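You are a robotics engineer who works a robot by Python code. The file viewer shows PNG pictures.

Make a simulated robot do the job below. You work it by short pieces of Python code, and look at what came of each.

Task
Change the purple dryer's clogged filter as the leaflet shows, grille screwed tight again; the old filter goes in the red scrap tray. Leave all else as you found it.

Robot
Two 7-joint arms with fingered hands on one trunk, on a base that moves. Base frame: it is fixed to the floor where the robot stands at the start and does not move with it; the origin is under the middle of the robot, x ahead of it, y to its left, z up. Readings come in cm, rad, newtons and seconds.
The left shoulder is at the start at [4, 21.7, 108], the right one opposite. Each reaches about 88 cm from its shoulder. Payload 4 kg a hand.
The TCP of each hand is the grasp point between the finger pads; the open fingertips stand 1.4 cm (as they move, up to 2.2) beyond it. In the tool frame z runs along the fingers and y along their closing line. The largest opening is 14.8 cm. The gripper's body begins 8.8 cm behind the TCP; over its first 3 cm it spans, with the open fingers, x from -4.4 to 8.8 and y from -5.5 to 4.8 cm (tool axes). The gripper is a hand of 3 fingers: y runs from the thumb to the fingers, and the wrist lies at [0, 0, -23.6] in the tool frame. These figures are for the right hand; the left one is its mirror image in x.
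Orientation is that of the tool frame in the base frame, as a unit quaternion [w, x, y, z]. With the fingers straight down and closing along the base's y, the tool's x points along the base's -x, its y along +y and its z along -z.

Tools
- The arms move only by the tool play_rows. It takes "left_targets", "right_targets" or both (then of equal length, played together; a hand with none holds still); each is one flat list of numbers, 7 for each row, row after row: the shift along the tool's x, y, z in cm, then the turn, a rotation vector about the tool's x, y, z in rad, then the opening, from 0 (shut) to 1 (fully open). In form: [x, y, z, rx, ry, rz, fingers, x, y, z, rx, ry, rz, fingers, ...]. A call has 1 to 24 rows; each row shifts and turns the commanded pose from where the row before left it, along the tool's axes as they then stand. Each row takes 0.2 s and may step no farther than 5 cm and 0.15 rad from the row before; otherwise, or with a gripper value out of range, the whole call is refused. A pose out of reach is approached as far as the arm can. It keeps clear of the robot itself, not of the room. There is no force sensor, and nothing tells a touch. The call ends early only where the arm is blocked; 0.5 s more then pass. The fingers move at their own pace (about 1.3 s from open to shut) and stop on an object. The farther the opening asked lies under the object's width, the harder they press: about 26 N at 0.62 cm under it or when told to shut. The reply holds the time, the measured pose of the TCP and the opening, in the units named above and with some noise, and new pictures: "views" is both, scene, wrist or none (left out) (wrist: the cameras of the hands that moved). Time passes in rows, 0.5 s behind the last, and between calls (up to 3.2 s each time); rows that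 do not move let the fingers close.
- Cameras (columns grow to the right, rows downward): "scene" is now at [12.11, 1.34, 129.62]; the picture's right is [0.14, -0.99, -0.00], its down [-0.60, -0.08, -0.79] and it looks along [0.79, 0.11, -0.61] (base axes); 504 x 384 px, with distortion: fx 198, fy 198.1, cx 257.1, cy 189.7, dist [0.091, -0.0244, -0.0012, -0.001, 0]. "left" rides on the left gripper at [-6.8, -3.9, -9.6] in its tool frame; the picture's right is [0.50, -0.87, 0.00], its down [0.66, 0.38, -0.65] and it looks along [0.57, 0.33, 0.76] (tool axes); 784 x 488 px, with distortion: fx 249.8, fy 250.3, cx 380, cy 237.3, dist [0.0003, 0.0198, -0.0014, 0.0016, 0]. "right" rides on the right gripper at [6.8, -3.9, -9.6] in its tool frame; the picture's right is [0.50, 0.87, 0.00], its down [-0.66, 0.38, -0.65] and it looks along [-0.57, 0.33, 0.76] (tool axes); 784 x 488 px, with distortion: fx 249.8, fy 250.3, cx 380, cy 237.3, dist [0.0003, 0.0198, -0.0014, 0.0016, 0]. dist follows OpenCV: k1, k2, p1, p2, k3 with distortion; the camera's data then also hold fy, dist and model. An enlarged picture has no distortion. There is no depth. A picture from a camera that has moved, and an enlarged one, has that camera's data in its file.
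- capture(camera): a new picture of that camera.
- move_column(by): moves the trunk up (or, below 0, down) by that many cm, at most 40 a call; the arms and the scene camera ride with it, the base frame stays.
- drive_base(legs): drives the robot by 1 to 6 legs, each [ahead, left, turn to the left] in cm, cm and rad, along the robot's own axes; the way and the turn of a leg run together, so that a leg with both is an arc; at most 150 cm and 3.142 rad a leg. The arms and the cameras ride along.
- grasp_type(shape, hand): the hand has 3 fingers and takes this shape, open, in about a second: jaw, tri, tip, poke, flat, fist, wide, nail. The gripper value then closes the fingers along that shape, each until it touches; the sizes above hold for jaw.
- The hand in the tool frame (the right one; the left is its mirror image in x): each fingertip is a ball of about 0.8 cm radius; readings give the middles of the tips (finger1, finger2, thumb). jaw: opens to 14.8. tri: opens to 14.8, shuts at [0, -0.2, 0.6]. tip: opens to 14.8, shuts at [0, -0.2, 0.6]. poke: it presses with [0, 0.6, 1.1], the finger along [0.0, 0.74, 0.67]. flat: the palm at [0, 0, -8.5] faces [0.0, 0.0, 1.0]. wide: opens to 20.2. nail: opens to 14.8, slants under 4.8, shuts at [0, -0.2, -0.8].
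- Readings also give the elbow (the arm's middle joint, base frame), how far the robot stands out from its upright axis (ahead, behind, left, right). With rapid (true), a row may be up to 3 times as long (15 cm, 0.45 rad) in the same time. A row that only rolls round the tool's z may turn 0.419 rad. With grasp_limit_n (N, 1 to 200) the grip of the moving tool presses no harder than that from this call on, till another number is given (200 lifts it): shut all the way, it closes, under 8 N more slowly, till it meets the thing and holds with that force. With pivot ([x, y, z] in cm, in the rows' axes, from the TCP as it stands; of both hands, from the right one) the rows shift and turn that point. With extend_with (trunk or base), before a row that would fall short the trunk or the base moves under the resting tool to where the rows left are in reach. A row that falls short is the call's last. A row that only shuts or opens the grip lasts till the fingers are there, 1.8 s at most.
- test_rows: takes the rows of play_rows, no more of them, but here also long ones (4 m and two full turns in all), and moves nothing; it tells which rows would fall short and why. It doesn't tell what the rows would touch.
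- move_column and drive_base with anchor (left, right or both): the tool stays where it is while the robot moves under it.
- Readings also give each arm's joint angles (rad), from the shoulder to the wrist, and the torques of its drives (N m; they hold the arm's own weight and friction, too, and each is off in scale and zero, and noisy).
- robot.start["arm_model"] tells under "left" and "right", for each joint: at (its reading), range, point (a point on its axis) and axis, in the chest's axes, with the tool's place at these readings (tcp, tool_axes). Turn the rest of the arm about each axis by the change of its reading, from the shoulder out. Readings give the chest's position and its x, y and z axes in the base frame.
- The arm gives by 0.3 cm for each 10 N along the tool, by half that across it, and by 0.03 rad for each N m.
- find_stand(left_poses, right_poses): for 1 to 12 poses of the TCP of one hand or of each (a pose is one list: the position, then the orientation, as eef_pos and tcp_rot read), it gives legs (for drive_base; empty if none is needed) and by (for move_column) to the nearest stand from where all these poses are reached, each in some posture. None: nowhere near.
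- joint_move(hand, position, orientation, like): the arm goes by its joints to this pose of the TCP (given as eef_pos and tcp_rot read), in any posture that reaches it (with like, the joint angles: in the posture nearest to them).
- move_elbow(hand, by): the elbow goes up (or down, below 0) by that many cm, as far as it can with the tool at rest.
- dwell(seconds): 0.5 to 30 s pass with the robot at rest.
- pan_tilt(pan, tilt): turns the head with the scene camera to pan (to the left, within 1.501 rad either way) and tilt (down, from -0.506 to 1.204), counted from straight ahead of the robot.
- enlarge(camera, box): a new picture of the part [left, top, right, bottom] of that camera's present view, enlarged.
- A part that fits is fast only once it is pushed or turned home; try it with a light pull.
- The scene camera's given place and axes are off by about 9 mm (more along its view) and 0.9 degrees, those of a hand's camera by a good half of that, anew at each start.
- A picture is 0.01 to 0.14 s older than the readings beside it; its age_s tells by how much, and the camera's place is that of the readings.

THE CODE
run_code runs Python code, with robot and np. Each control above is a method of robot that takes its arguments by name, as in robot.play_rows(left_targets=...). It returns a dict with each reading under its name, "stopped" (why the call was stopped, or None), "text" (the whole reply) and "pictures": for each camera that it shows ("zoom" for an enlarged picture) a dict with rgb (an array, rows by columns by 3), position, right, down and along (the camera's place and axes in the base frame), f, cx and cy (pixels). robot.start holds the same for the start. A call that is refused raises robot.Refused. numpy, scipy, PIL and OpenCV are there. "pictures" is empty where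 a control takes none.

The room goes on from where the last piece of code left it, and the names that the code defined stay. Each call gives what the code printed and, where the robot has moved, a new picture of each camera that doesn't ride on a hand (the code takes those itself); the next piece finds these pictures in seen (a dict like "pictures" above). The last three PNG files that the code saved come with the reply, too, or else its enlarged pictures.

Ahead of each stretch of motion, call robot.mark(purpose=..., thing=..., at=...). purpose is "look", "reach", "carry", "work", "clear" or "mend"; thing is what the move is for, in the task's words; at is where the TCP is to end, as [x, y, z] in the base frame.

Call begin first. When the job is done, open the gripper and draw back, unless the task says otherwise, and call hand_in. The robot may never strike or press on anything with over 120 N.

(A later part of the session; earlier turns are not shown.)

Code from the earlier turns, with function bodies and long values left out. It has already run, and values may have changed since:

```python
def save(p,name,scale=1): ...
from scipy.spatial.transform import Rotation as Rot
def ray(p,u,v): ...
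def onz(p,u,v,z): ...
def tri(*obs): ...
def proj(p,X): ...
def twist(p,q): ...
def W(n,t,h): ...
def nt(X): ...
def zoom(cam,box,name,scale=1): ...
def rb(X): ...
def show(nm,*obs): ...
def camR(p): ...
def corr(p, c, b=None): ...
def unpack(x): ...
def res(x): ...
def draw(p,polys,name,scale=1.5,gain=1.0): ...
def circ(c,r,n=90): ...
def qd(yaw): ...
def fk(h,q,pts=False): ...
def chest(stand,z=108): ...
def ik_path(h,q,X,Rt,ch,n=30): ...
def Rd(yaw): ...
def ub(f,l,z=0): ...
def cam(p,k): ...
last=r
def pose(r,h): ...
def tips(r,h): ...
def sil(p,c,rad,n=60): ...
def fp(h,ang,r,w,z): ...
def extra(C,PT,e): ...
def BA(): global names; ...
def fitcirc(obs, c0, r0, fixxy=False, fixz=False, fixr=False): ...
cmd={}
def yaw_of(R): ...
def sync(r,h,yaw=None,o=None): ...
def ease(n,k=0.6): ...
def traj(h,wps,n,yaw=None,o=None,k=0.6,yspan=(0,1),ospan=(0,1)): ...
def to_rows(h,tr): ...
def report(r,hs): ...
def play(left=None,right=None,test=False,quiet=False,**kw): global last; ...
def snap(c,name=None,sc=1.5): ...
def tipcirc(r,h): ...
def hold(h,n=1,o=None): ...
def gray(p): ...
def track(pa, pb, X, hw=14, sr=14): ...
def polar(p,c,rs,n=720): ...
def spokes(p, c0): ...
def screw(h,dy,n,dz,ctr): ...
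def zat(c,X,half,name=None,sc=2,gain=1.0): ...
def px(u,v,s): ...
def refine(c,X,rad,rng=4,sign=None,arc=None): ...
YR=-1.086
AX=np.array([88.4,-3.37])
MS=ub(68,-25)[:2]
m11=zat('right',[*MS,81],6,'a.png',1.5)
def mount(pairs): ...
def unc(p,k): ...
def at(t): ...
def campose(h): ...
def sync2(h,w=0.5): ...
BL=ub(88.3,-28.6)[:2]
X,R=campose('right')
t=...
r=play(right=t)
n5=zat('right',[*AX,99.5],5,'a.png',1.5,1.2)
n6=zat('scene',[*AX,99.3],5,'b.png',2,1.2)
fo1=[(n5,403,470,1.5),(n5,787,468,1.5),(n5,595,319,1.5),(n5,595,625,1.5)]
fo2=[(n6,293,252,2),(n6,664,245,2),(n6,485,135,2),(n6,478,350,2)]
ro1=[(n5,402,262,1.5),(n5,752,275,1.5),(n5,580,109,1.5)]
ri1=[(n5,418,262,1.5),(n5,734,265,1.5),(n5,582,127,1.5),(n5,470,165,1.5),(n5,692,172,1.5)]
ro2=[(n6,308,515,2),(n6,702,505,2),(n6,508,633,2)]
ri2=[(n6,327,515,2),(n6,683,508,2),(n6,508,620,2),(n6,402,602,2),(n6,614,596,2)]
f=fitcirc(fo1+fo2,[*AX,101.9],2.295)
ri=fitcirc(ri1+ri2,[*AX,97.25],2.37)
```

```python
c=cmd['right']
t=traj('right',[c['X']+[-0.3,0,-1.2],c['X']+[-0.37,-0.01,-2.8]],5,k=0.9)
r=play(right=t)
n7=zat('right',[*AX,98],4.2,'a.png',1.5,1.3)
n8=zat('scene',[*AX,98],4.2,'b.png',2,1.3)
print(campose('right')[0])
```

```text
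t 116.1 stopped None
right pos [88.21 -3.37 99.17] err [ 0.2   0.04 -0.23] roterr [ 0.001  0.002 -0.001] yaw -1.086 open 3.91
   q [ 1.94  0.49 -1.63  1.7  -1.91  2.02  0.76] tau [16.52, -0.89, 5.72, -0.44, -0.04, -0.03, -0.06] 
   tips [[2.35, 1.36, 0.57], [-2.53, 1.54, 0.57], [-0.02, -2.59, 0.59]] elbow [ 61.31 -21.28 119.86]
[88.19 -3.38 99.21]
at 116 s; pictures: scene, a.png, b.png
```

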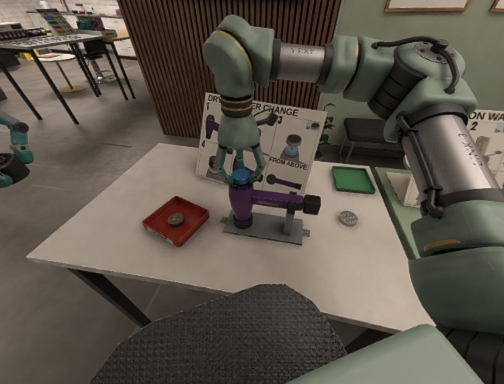

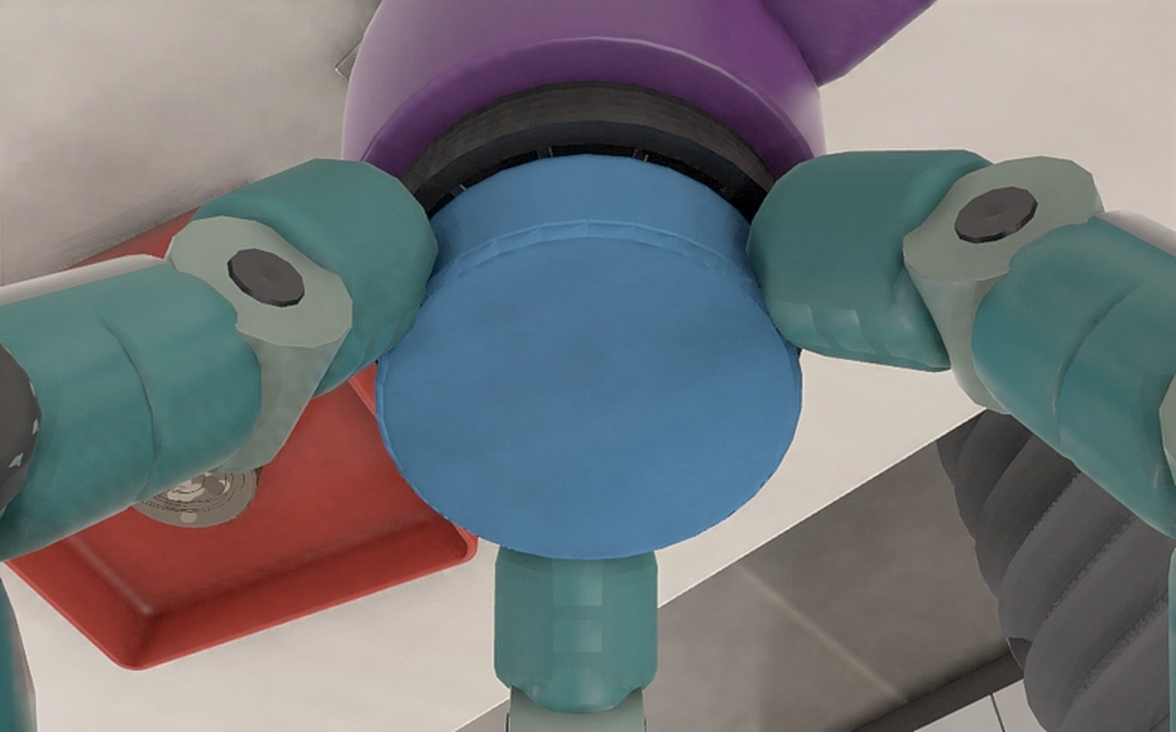

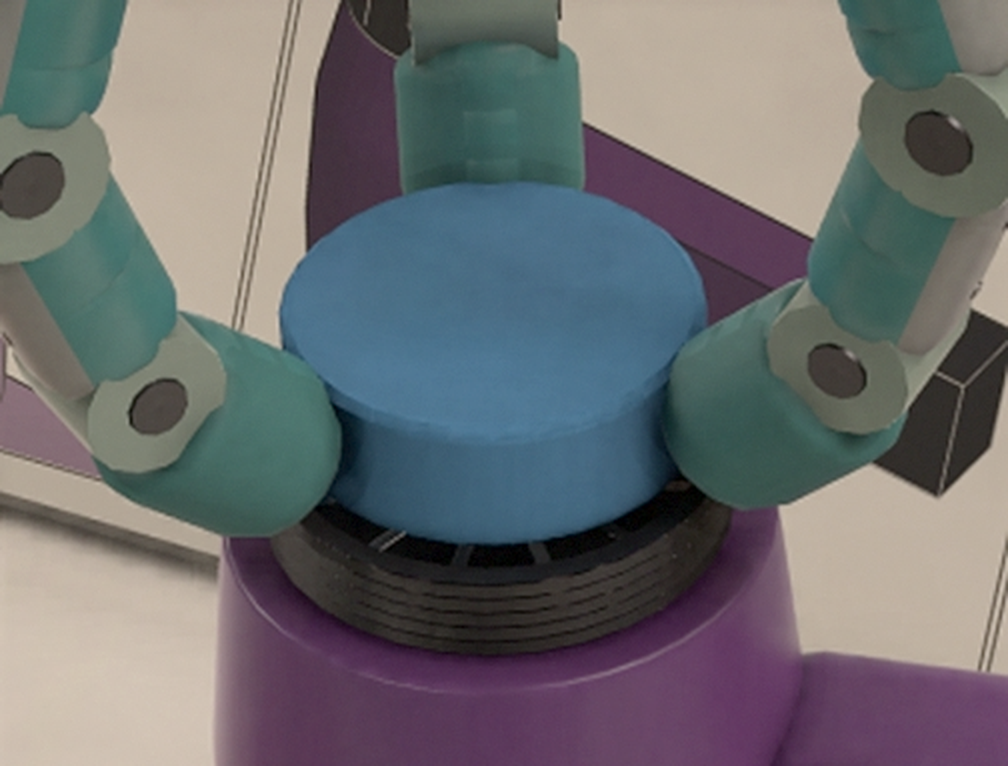

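```python
fo1=[(n7,376,392,1.5),(n7,802,385,1.5),(n7,590,220,1.5),(n7,590,560,1.5)]
fo2=[(n8,279,315,2),(n8,707,308,2),(n8,500,181,2),(n8,493,441,2)]
ri1=[(n7,590,143,1.5),(n7,480,166,1.5),(n7,700,165,1.5),(n7,440,192,1.5),(n7,750,198,1.5)]
ri2=[(n8,500,567,2),(n8,380,547,2),(n8,620,545,2),(n8,335,521,2),(n8,670,517,2)]
f=fitcirc(fo1+fo2,[*AX,98.9],2.295);print('filter',f)
ri=fitcirc(ri1+ri2,[*AX,97.22],2.365,fixr=True);print('rim inner',ri)
for nm,a,b in (('hand',fo1,ri1),('scene',fo2,ri2)):
    A=fitcirc(a,f[0][:3],2.295,fixz=True)[0];B=fitcirc(b,ri[0][:3],2.365,fixz=True,fixr=True)[0];print(nm,A,B,B[:2]-A[:2])
draw(n8,[circ(f[0][:3],f[0][3]),circ(f[0][:3]-[0,0,1.42],f[0][3]),circ(ri[0][:3],ri[0][3]),circ([*ri[0][:2],96.23],2.62)],'b.png',2,2)
draw(n7,[circ(f[0][:3],f[0][3]),circ(f[0][:3]-[0,0,1.42],f[0][3]),circ(ri[0][:3],ri[0][3]),circ([*ri[0][:2],96.23],2.62)],'a.png',1.5,2)
```

```text
filter (array([88.32, -3.4 , 98.93,  2.3 ]), array([-0.03,  0.  ,  0.04,  0.01,  0.02, -0.02, -0.  , -0.02]))
rim inner (array([88.35, -3.34, 97.29,  2.37]), array([-0.06,  0.01, -0.02,  0.04,  0.02, -0.02,  0.  ,  0.02,  0.  ,  0.02]))
hand [88.32 -3.38 98.93  2.3 ] [88.35 -3.35 97.29  2.37] [0.03 0.02]
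scene [88.32 -3.42 98.93  2.3 ] [88.35 -3.33 97.29  2.37] [0.02 0.09]
at 116 s; pictures: b.png, a.png
```

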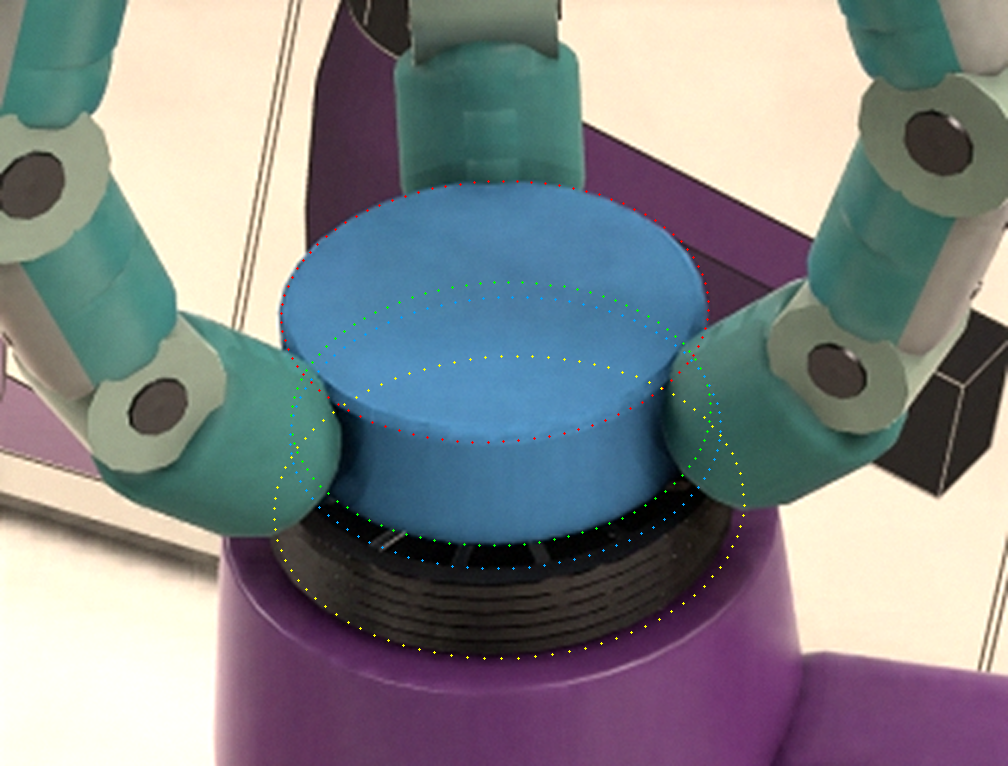

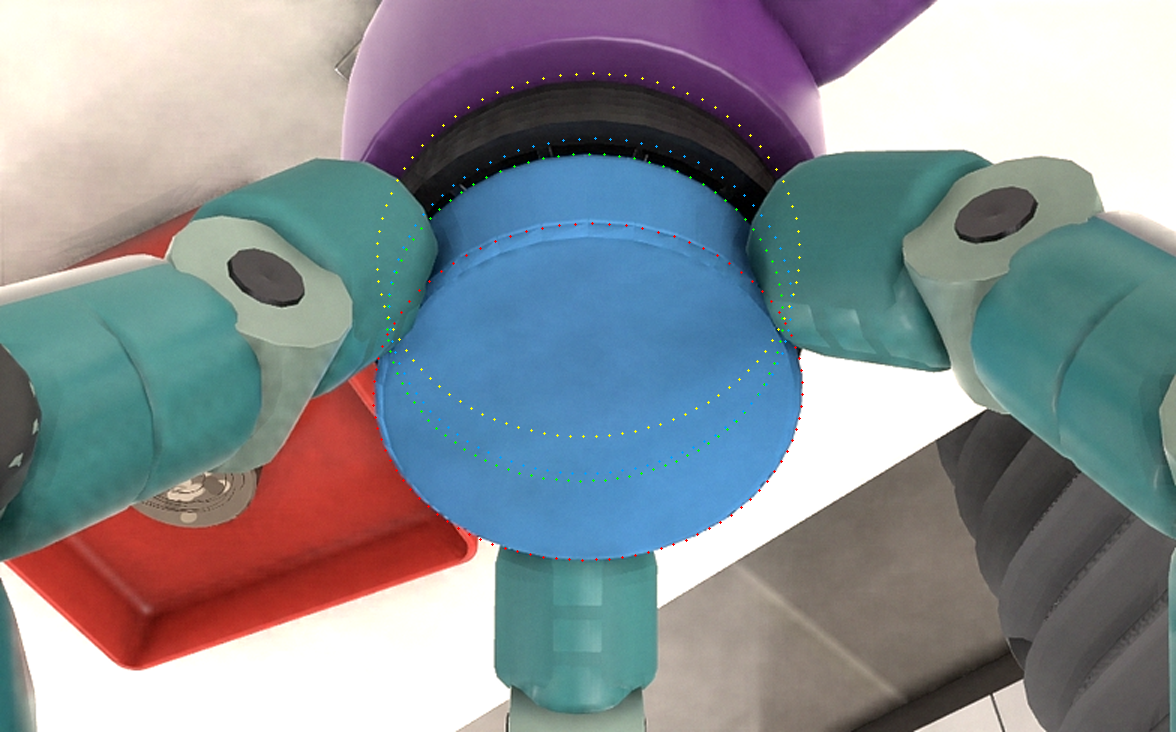

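```python
robot.mark(purpose="work", thing="new filter (seat it)", at=[88.2,-3.4,98.4])
c=cmd['right']
t=[(c['X']+[0,0,-dz],YR,0.0) for dz in (0.25,0.5,0.7,0.85)]
r=play(right=t)
n9=zat('right',[*AX,98],4.2,'a.png',1.5,1.3)
n10=zat('scene',[*AX,98],4.2,'b.png',2,1.3)
print(campose('right')[0])
draw(n10,[circ([88.31,-3.45,98.24],2.3)],'c.png',2,1.6)
```

```text
t 117.1 stopped None
right pos [88.34 -3.37 98.74] err [0.33 0.04 0.19] roterr [-0.001  0.003 -0.001] yaw -1.086 open 3.92
   q [ 1.93  0.49 -1.63  1.71 -1.91  2.    0.77] tau [14.8, -0.88, 4.78, -0.11, -0.13, -0.05, -0.05] 
   tips [[2.35, 1.36, 0.57], [-2.5, 1.57, 0.53], [-0.02, -2.59, 0.59]] elbow [ 61.45 -21.55 119.58]
[88.23 -3.34 98.53]
at 117 s; pictures: scene, a.png, b.png, c.png
```

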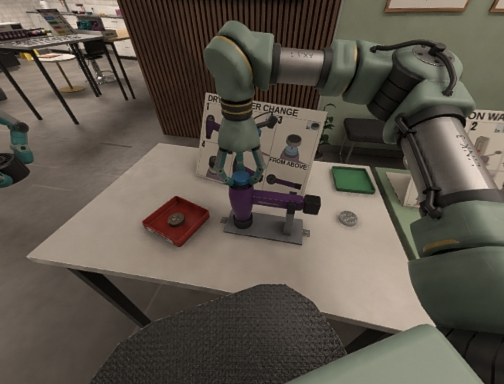

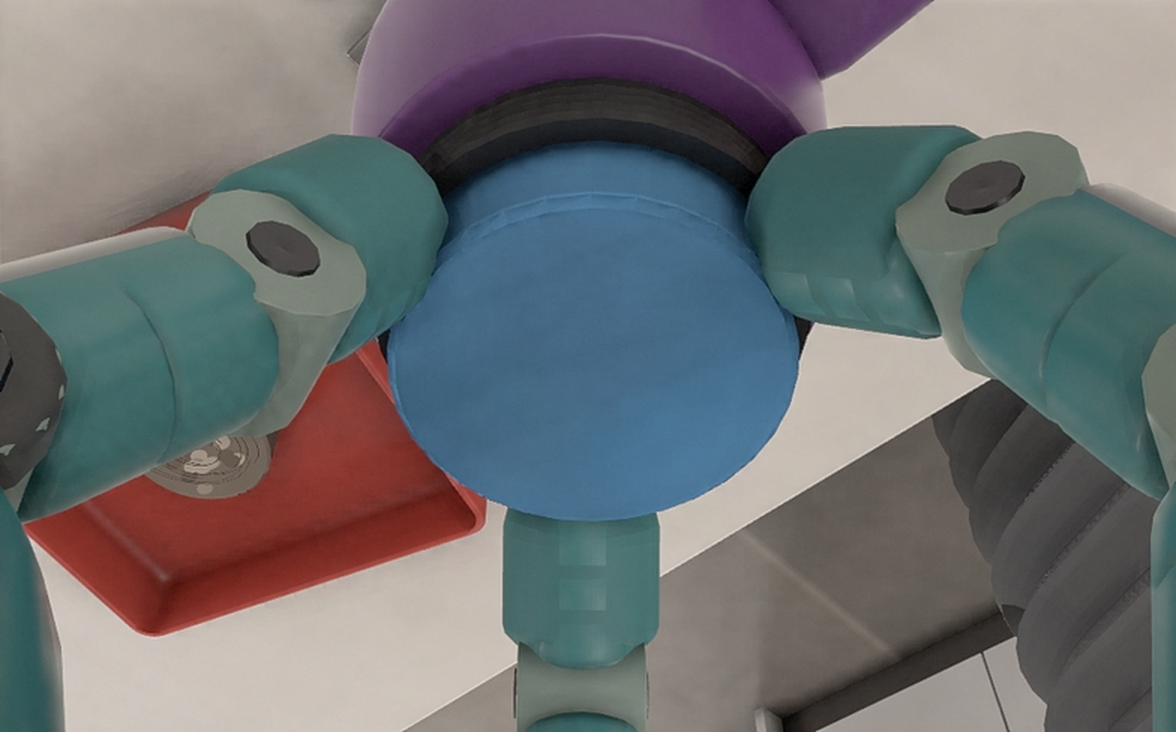

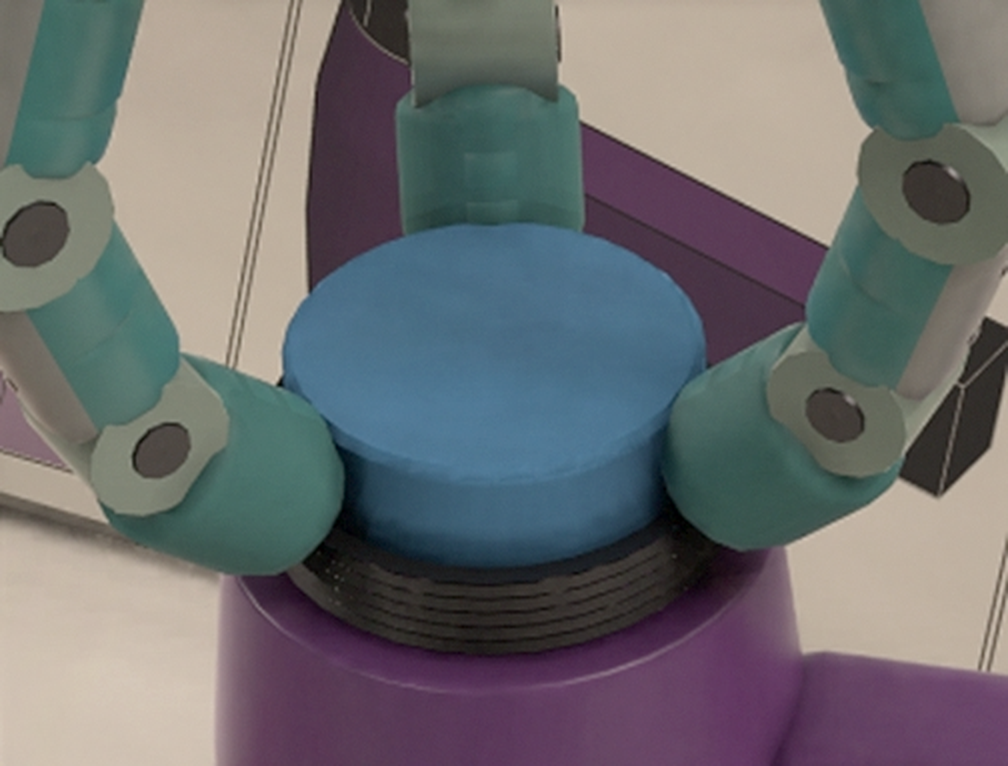

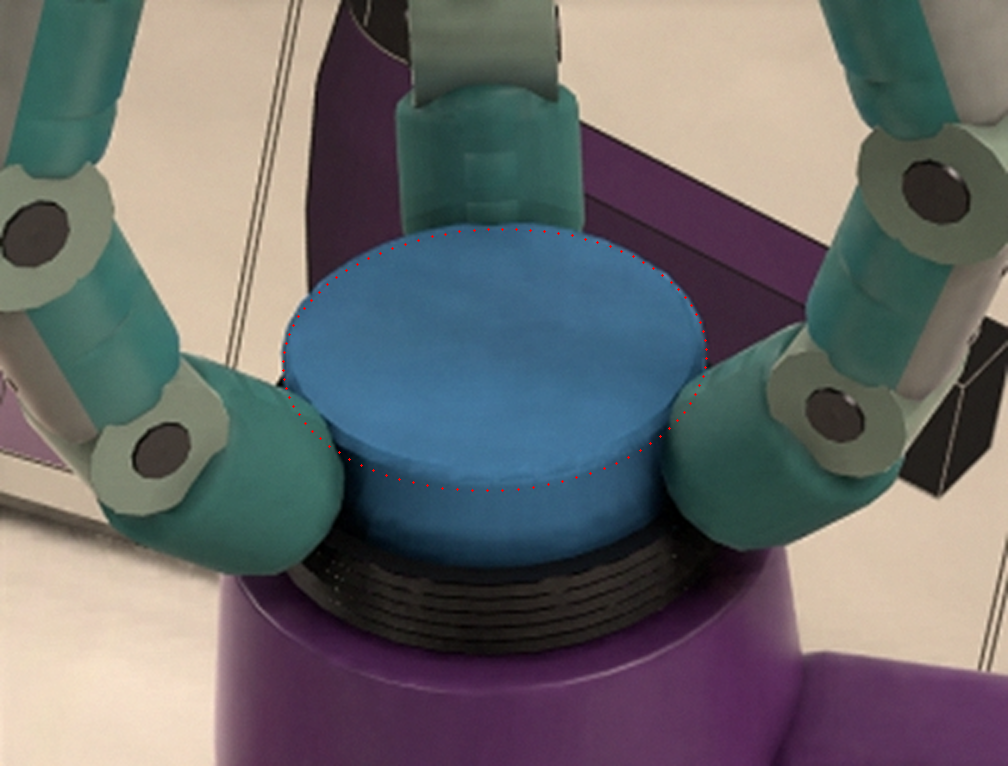

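```python
robot.mark(purpose="clear", thing="new filter", at=[88.3,-3.4,102.5])
c=cmd['right']
t=[(c['X'],YR,5.8/14.8)]+[(c['X']+[0,0,dz],YR,5.8/14.8) for dz in (0.8,2.2,3.8)]
r=play(right=t)
n11=zat('right',[*AX,98],4,'a.png',1.5,1.2)
n12=zat('scene',[*AX,98],4.5,'b.png',2,1.2)
```

```text
t 119.2 stopped None
right pos [ 88.28  -3.3  102.19] err [ 0.27  0.11 -0.16] roterr [-0.002  0.001 -0.001] yaw -1.086 open 5.86
   q [ 2.    0.47 -1.63  1.66 -1.88  2.06  0.71] tau [17.1, -1.85, 5.31, -1.21, 0.1, 0.14, -0.13] 
   tips [[3.21, 1.84, 0.55], [-3.25, 1.89, 0.58], [0.06, -3.76, 0.57]] elbow [ 60.45 -21.26 122.05]
at 119 s; pictures: scene, a.png, b.png
```

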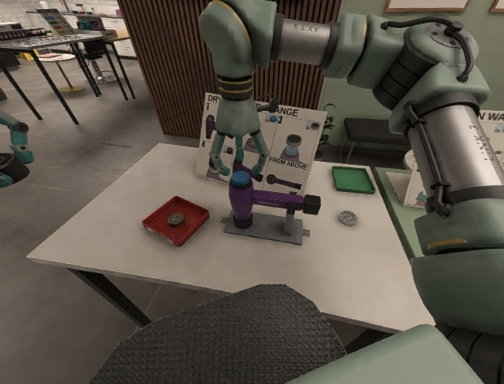

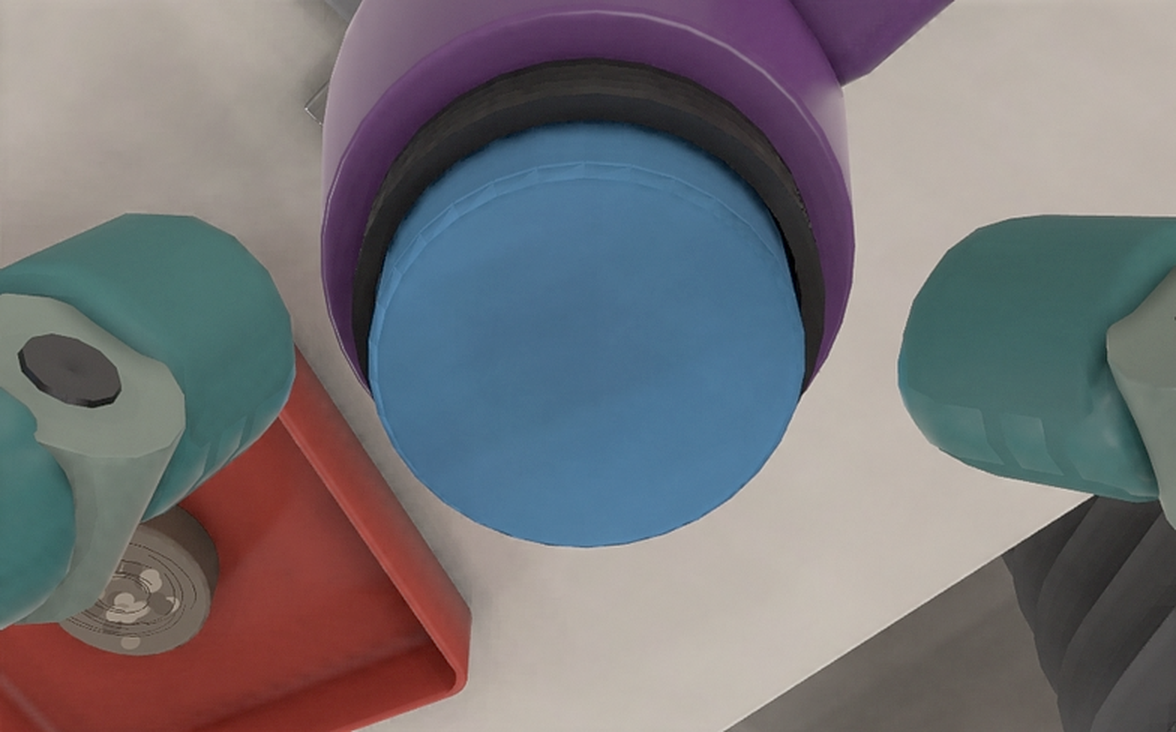

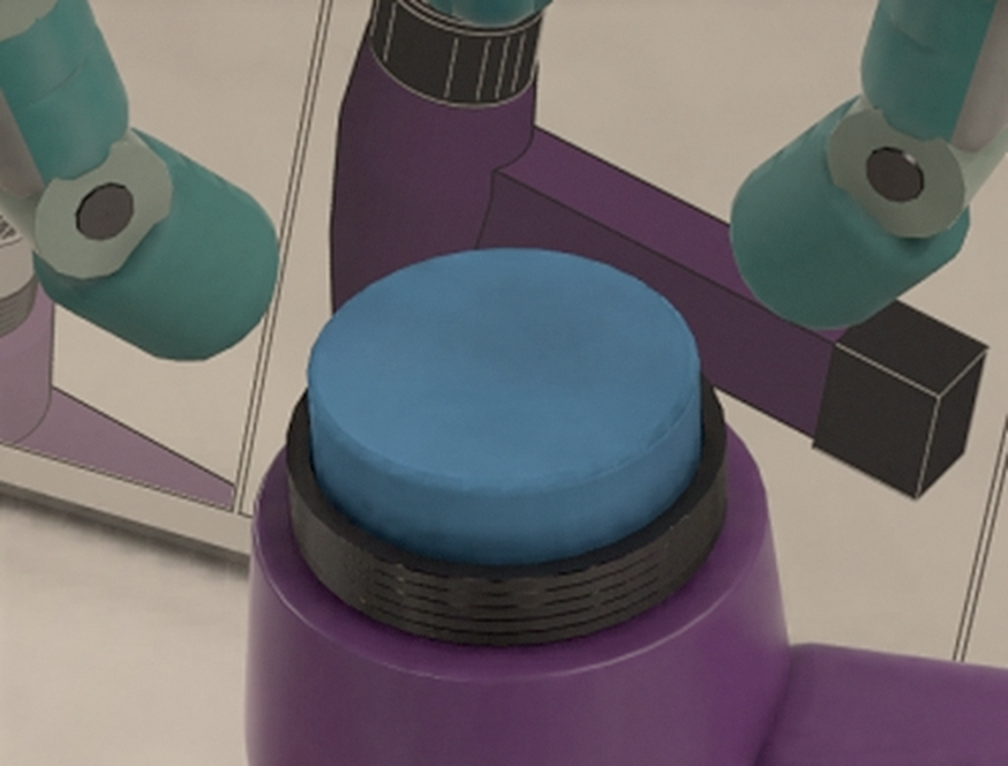

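```python
mm=fitcirc([(m11,415,350,1.5),(m11,739,350,1.5),(m11,578,227,1.5),(m11,578,486,1.5)],[*MS,81.45],2.57,fixr=True)[0];print(mm)
robot.mark(purpose="reach", thing="mesh screen", at=[float(mm[0]),float(mm[1]),81.6])
sync2('right')
t=traj('right',[ub(62.5,-8,103),ub(66.8,-22,98),[*mm[:2],90],[*mm[:2],85.5]],14,k=0.7,yaw=YR,o=6.8/14.8,ospan=(0,0.6))
print(np.array([rb(a[0]) for a in t]))
r=play(right=t)
n13=zat('right',[*mm[:2],81],4.5,'a.png',1.5,1.0)
n14=zat('scene',[*mm[:2],81.5],6,'b.png',2,1.0)
```

```text
[74.3  26.05 81.32  2.57]
[[ 60.32   5.23 102.38]
 [ 60.58   3.02 102.63]
 [ 60.97   0.19 102.85]
 [ 61.52  -3.13 102.97]
 [ 62.23  -6.75 103.  ]
 [ 63.16 -10.7  102.79]
 [ 64.39 -15.05 101.77]
 [ 65.67 -19.02 100.13]
 [ 66.72 -21.81  98.2 ]
 [ 67.55 -23.56  95.43]
 [ 68.13 -24.67  91.93]
 [ 68.24 -24.88  89.07]
 [ 68.24 -24.88  86.9 ]
 [ 68.24 -24.88  85.5 ]]
t 123.3 stopped None
right pos [74.19 25.85 85.61] err [-0.109 -0.203  0.11 ] roterr [-0.002  0.001 -0.001] yaw -1.086 open 6.76
   q [ 1.93  1.32 -1.96  1.97 -2.08  1.81  0.28] tau [9.88, -5.85, 6.08, 0.48, 0.02, 0.13, -0.15] 
   tips [[3.57, 2.12, 0.61], [-3.57, 2.01, 0.47], [-0.08, -4.19, 0.59]] elbow [ 53.51 -48.76 111.11]
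at 123 s; pictures: scene, a.png, b.png
```

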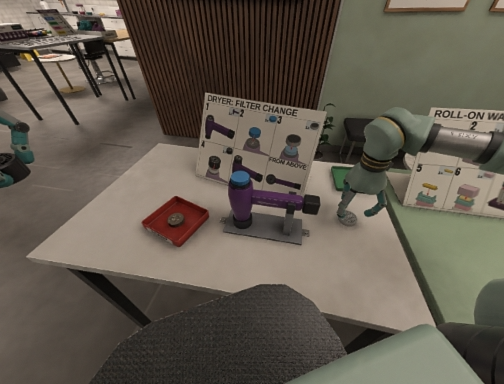

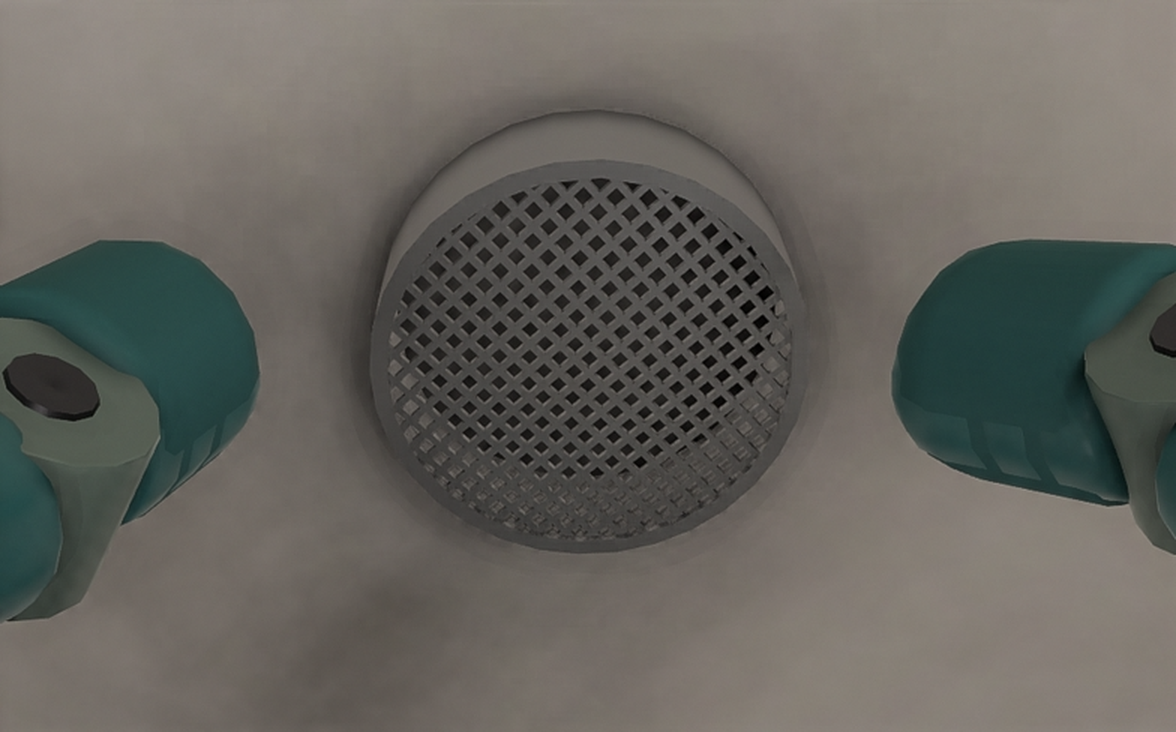

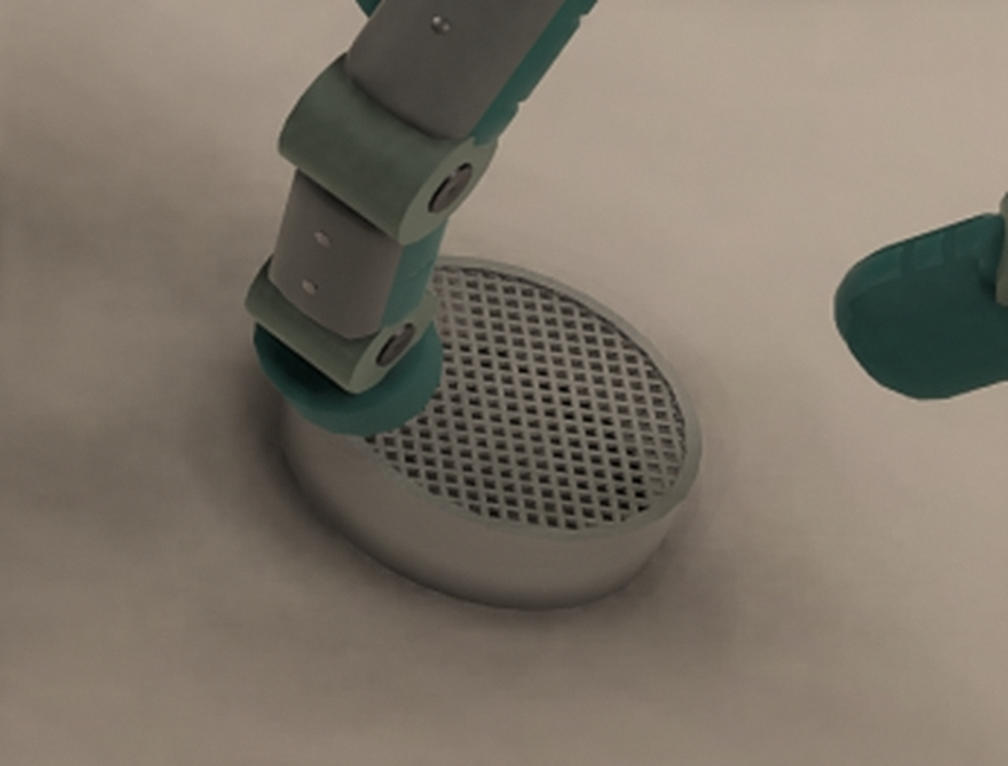

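```python
o1=[(n13,370,360,1.5),(n13,808,355,1.5),(n13,598,159,1.5),(n13,588,553,1.5)]
o2=[(n14,701,445,2),(n14,575,541,2),(n14,460,257,2),(n14,600,300,2),(n14,430,500,2)]
a=fitcirc(o1,[*mm[:2],81.4],2.57,fixr=True)[0];b=fitcirc(o1+o2,[*mm[:2],81.4],2.57)[0];print(a,b)
X,R=campose('right');print(X); cmd['right']=dict(cmd['right'],X=X,R=Rot.from_matrix([R,pose(last,'right')[1],cmd['right']['R']]).mean().as_matrix())
tgt=(a[:3]+b[:3])/2+[0,0,0.15]; print(tgt)
t=traj('right',[tgt],6,yaw=YR,o=6.2/14.8,k=0.9)
t+=[(t[-1][0],YR,0.0)]
r=play(right=t,grasp_limit_n=6)
print(tipcirc(r,'right'),campose('right')[0])
n15=zat('right',tgt-[0,0,.4],4.5,'a.png',1.5,1.0)
n16=zat('scene',tgt,6,'b.png',2,1.2)
```

```text
[74.24 26.07 81.37  2.57] [74.26 26.09 81.35  2.56]
[74.21 25.84 85.61]
[74.25 26.08 81.51]
t 126.1 stopped None
right pos [74.19 26.3  81.57] err [-0.058  0.217  0.056] roterr [ 0.003  0.001 -0.003] yaw -1.086 open 4.54
   q [ 1.83  1.32 -1.97  1.96 -2.09  1.69  0.33] tau [9.31, -4.4, 5.39, 0.58, 0.08, -0.01, -0.12] 
   tips [[2.7, 1.58, 0.58], [-2.83, 1.6, 0.58], [-0.01, -2.99, 0.58]] elbow [ 53.7  -48.68 109.82]
(array([-0.07,  0.13,  0.58]), np.float64(4.649660370775267), array([74.34, 26.3 , 80.99])) [74.23 26.2  81.59]
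at 126 s; pictures: scene, a.png, b.png
```

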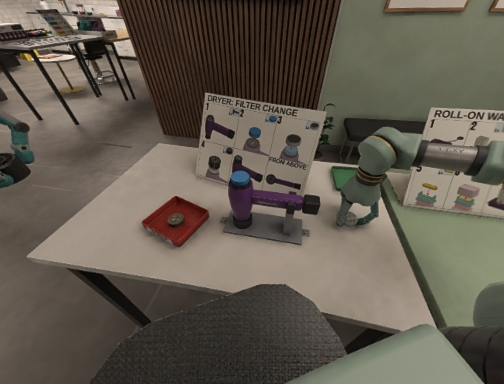

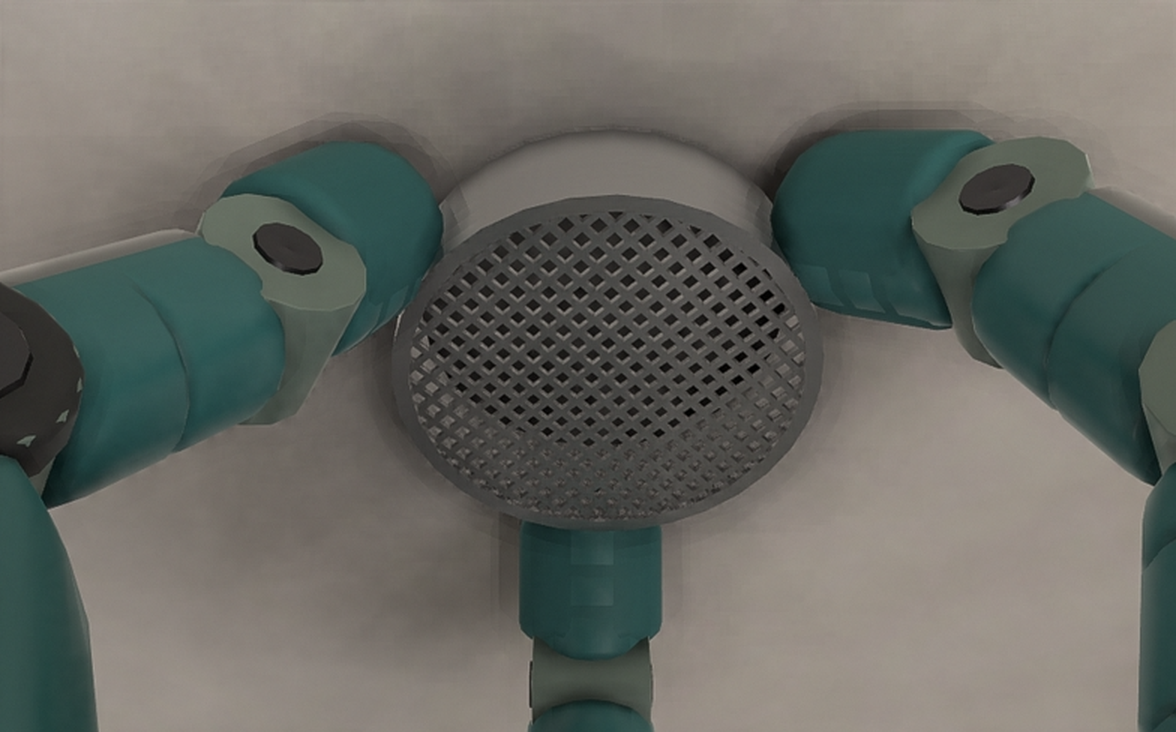

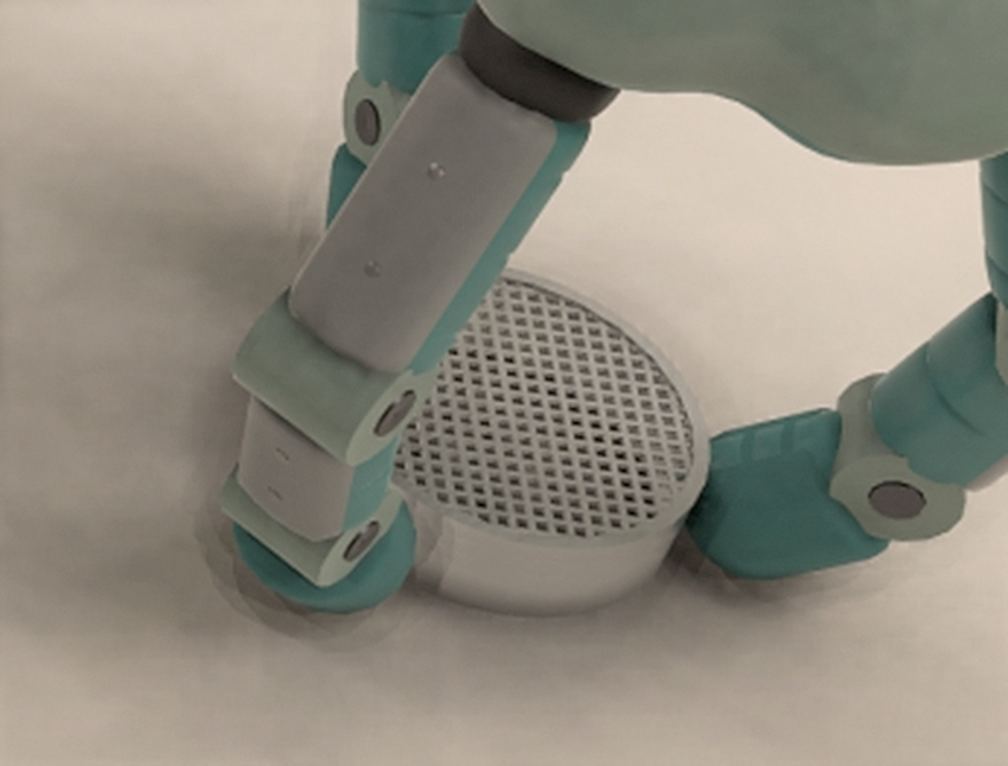

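```python
robot.mark(purpose="carry", thing="mesh screen", at=[88.2,-3.4,98.9])
sync2('right')
t=traj('right',[[*cmd['right']['X'][:2],88],ub(66.8,-22,98.5),ub(63,-9,103.5),ub(60.6,3,103.5),[88.18,-3.42,102.0]],17,k=0.8)
r=play(right=t)
n17=zat('right',[*AX,99.8],5,'a.png',1.5,1.2)
n18=zat('scene',[*AX,99.5],5,'b.png',2,1.2)
print(campose('right')[0])
```

```text
t 130.7 stopped None
right pos [ 88.24  -3.49 101.99] err [ 0.06 -0.07 -0.01] roterr [ 0.005  0.001 -0.001] yaw -1.086 open 4.59
   q [ 2.    0.47 -1.62  1.66 -1.88  2.07  0.71] tau [16.72, -0.98, 5.61, -0.7, 0.01, 0.01, -0.07] 
   tips [[2.7, 1.58, 0.58], [-2.93, 1.55, 0.6], [-0.01, -2.99, 0.58]] elbow [ 60.09 -21.1  121.63]
[ 88.3   -3.46 101.87]
at 131 s; pictures: scene, a.png, b.png
```

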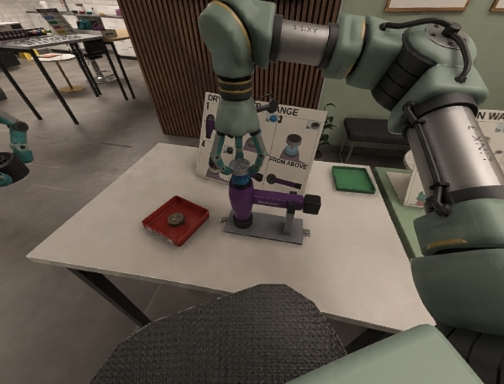

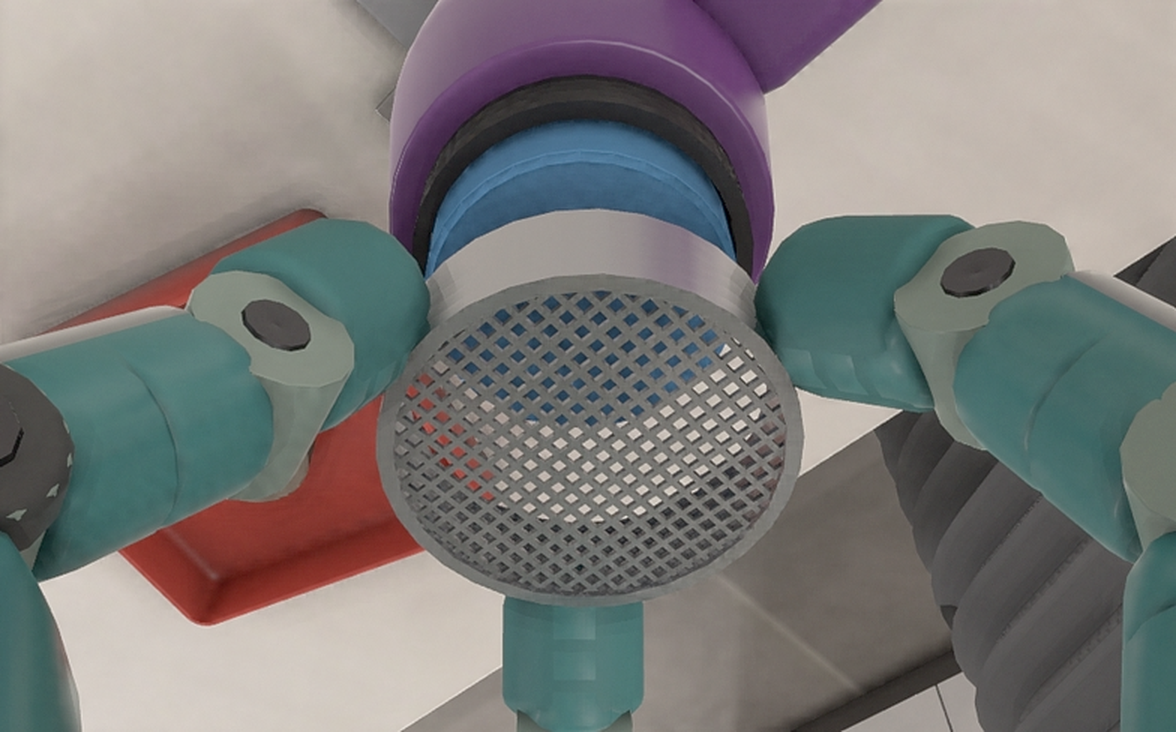

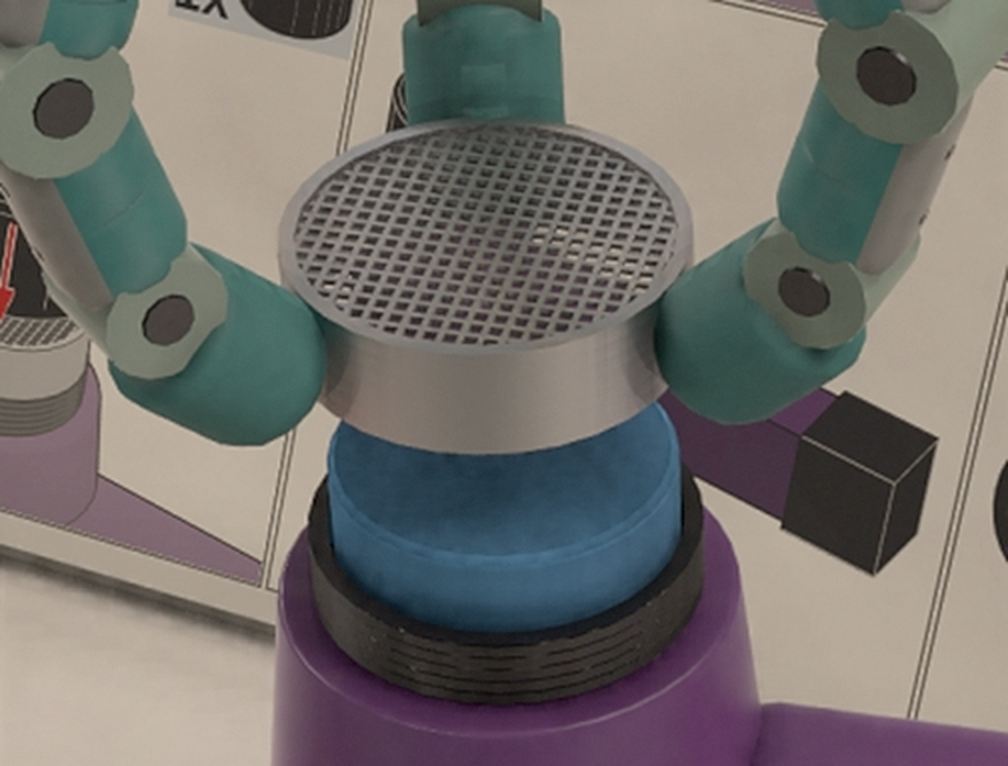

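```python
def offset(a1,a2,za,ra,b1,b2,zb,rb_):
    f=fitcirc(a1+a2,[*AX,za],ra);g=fitcirc(b1+b2,[*AX,zb],rb_);print('held',f,'\nseat',g)
    for nm,a,b in (('hand',a1,b1),('scene',a2,b2)):
        A=fitcirc(a,f[0][:3],f[0][3],fixz=True,fixr=True)[0];B=fitcirc(b,g[0][:3],g[0][3],fixz=True,fixr=True)[0];print(nm,A,B,B[:2]-A[:2])
    return f[0],g[0]
f,g=offset([(n17,376,440,1.5),(n17,803,435,1.5),(n17,595,273,1.5),(n17,590,607,1.5)],[(n18,278,240,2),(n18,693,232,2),(n18,490,118,2),(n18,485,354,2)],101.7,2.57,
 [(n17,585,150,1.5),(n17,432,255,1.5),(n17,733,255,1.5),(n17,480,183,1.5),(n17,690,186,1.5)],[(n18,329,458,2),(n18,681,450,2),(n18,505,565,2),(n18,400,544,2),(n18,610,541,2)],98.24,2.3)
print('mesh bottom',fitcirc([(n17,595,208,1.5),(n18,490,455,2),(n18,380,435,2),(n18,600,433,2)],[*f[:2],100.2],f[3],fixr=True,fixxy=True))
draw(n18,[circ(f[:3],f[3]),circ(f[:3]-[0,0,1.5],f[3]),circ(g[:3],g[3])],'b.png',2,1.8)
draw(n17,[circ(f[:3],f[3]),circ(f[:3]-[0,0,1.5],f[3]),circ(g[:3],g[3])],'a.png',1.5,1.6)
```

```text
held (array([ 88.39,  -3.47, 101.82,   2.56]), array([-0.03,  0.02,  0.02, -0.02,  0.04, -0.02,  0.  , -0.02])) 
seat (array([88.3 , -3.42, 98.28,  2.29]), array([ 0.02, -0.05, -0.02,  0.02,  0.02,  0.04, -0.02,  0.01, -0.02, -0.  ]))
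hand [ 88.39  -3.44 101.82   2.56] [88.29 -3.41 98.28  2.29] [-0.09  0.03]
scene [ 88.4   -3.5  101.82   2.56] [88.3  -3.44 98.28  2.29] [-0.1   0.06]
mesh bottom (array([ 88.39,  -3.47, 100.32,   2.56]), array([ 0.02,  0.02, -0.03, -0.  ]))
at 131 s; pictures: b.png, a.png
```

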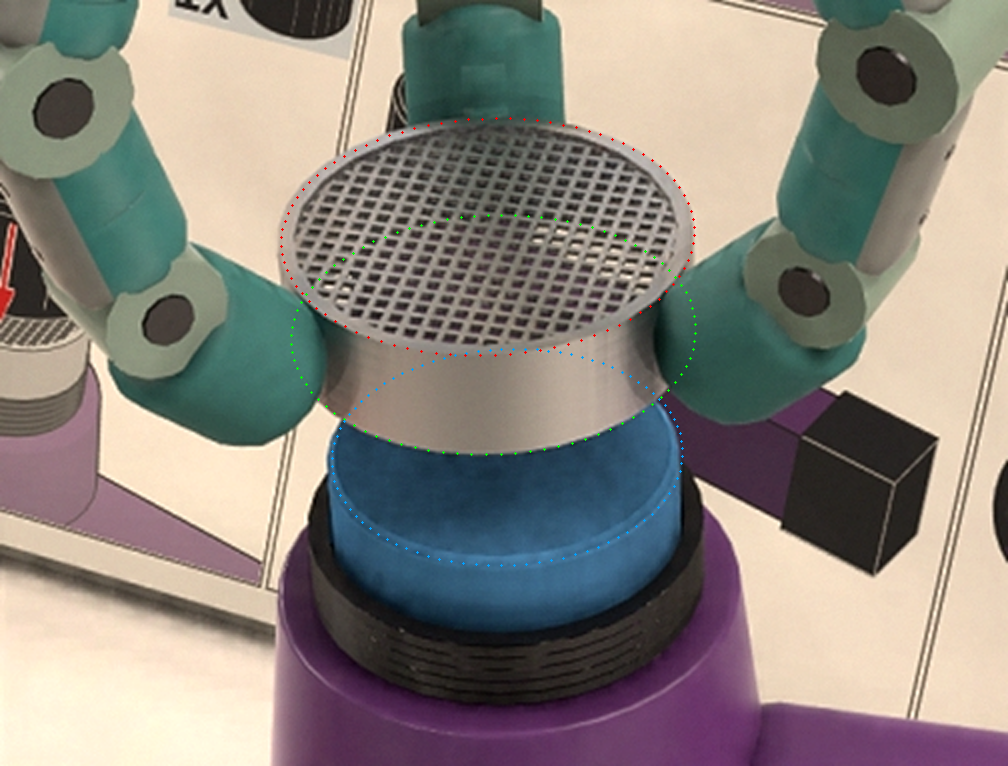

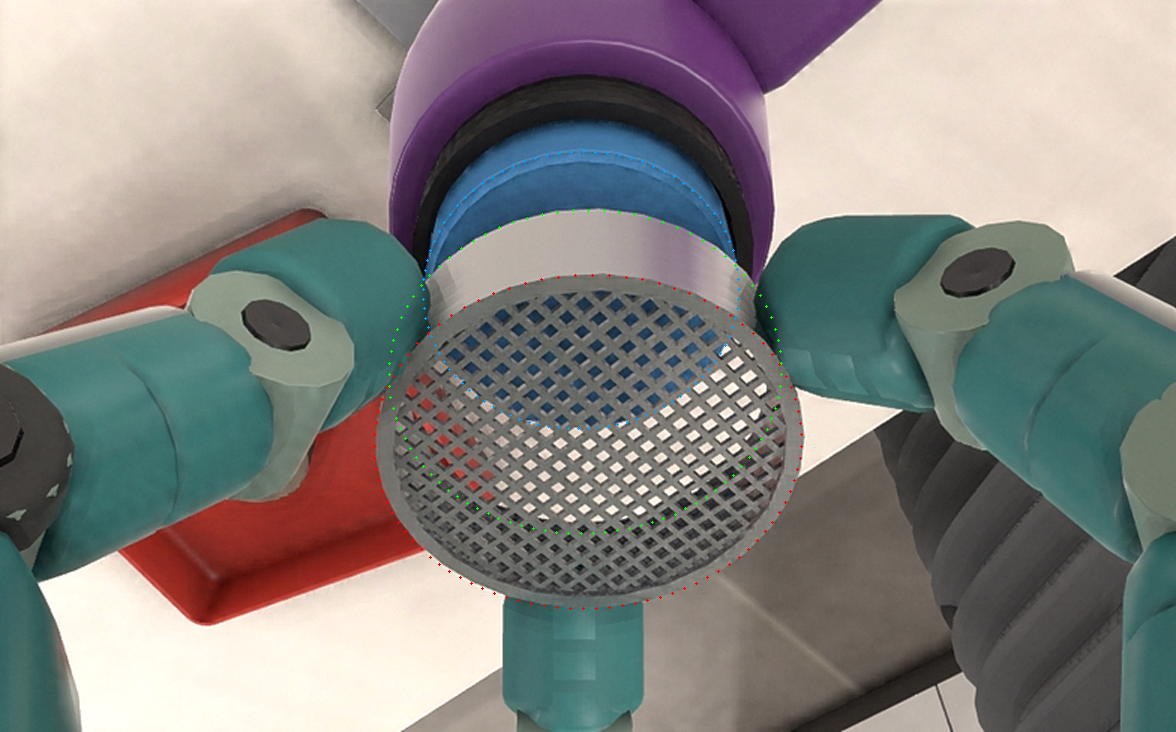

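```python
c=cmd['right']
t=traj('right',[c['X']+[-0.12,-0.01,-1.65]],4,k=0.9)
r=play(right=t)
n19=zat('right',[*AX,98.8],4.2,'a.png',1.5,1.2)
n20=zat('scene',[*AX,98.8],4.2,'b.png',2,1.2)
print(campose('right')[0])
```

```text
t 131.8 stopped None
right pos [ 88.25  -3.39 100.16] err [ 0.19  0.04 -0.19] roterr [ 0.005  0.001 -0.001] yaw -1.086 open 4.61
   q [ 1.96  0.48 -1.62  1.68 -1.9   2.04  0.74] tau [16.45, -0.95, 5.82, -0.56, -0.08, -0.04, -0.05] 
   tips [[2.7, 1.58, 0.58], [-2.79, 1.67, 0.67], [-0.01, -2.99, 0.58]] elbow [ 61.27 -21.52 120.57]
[ 88.12  -3.4  100.29]
at 132 s; pictures: scene, a.png, b.png
```

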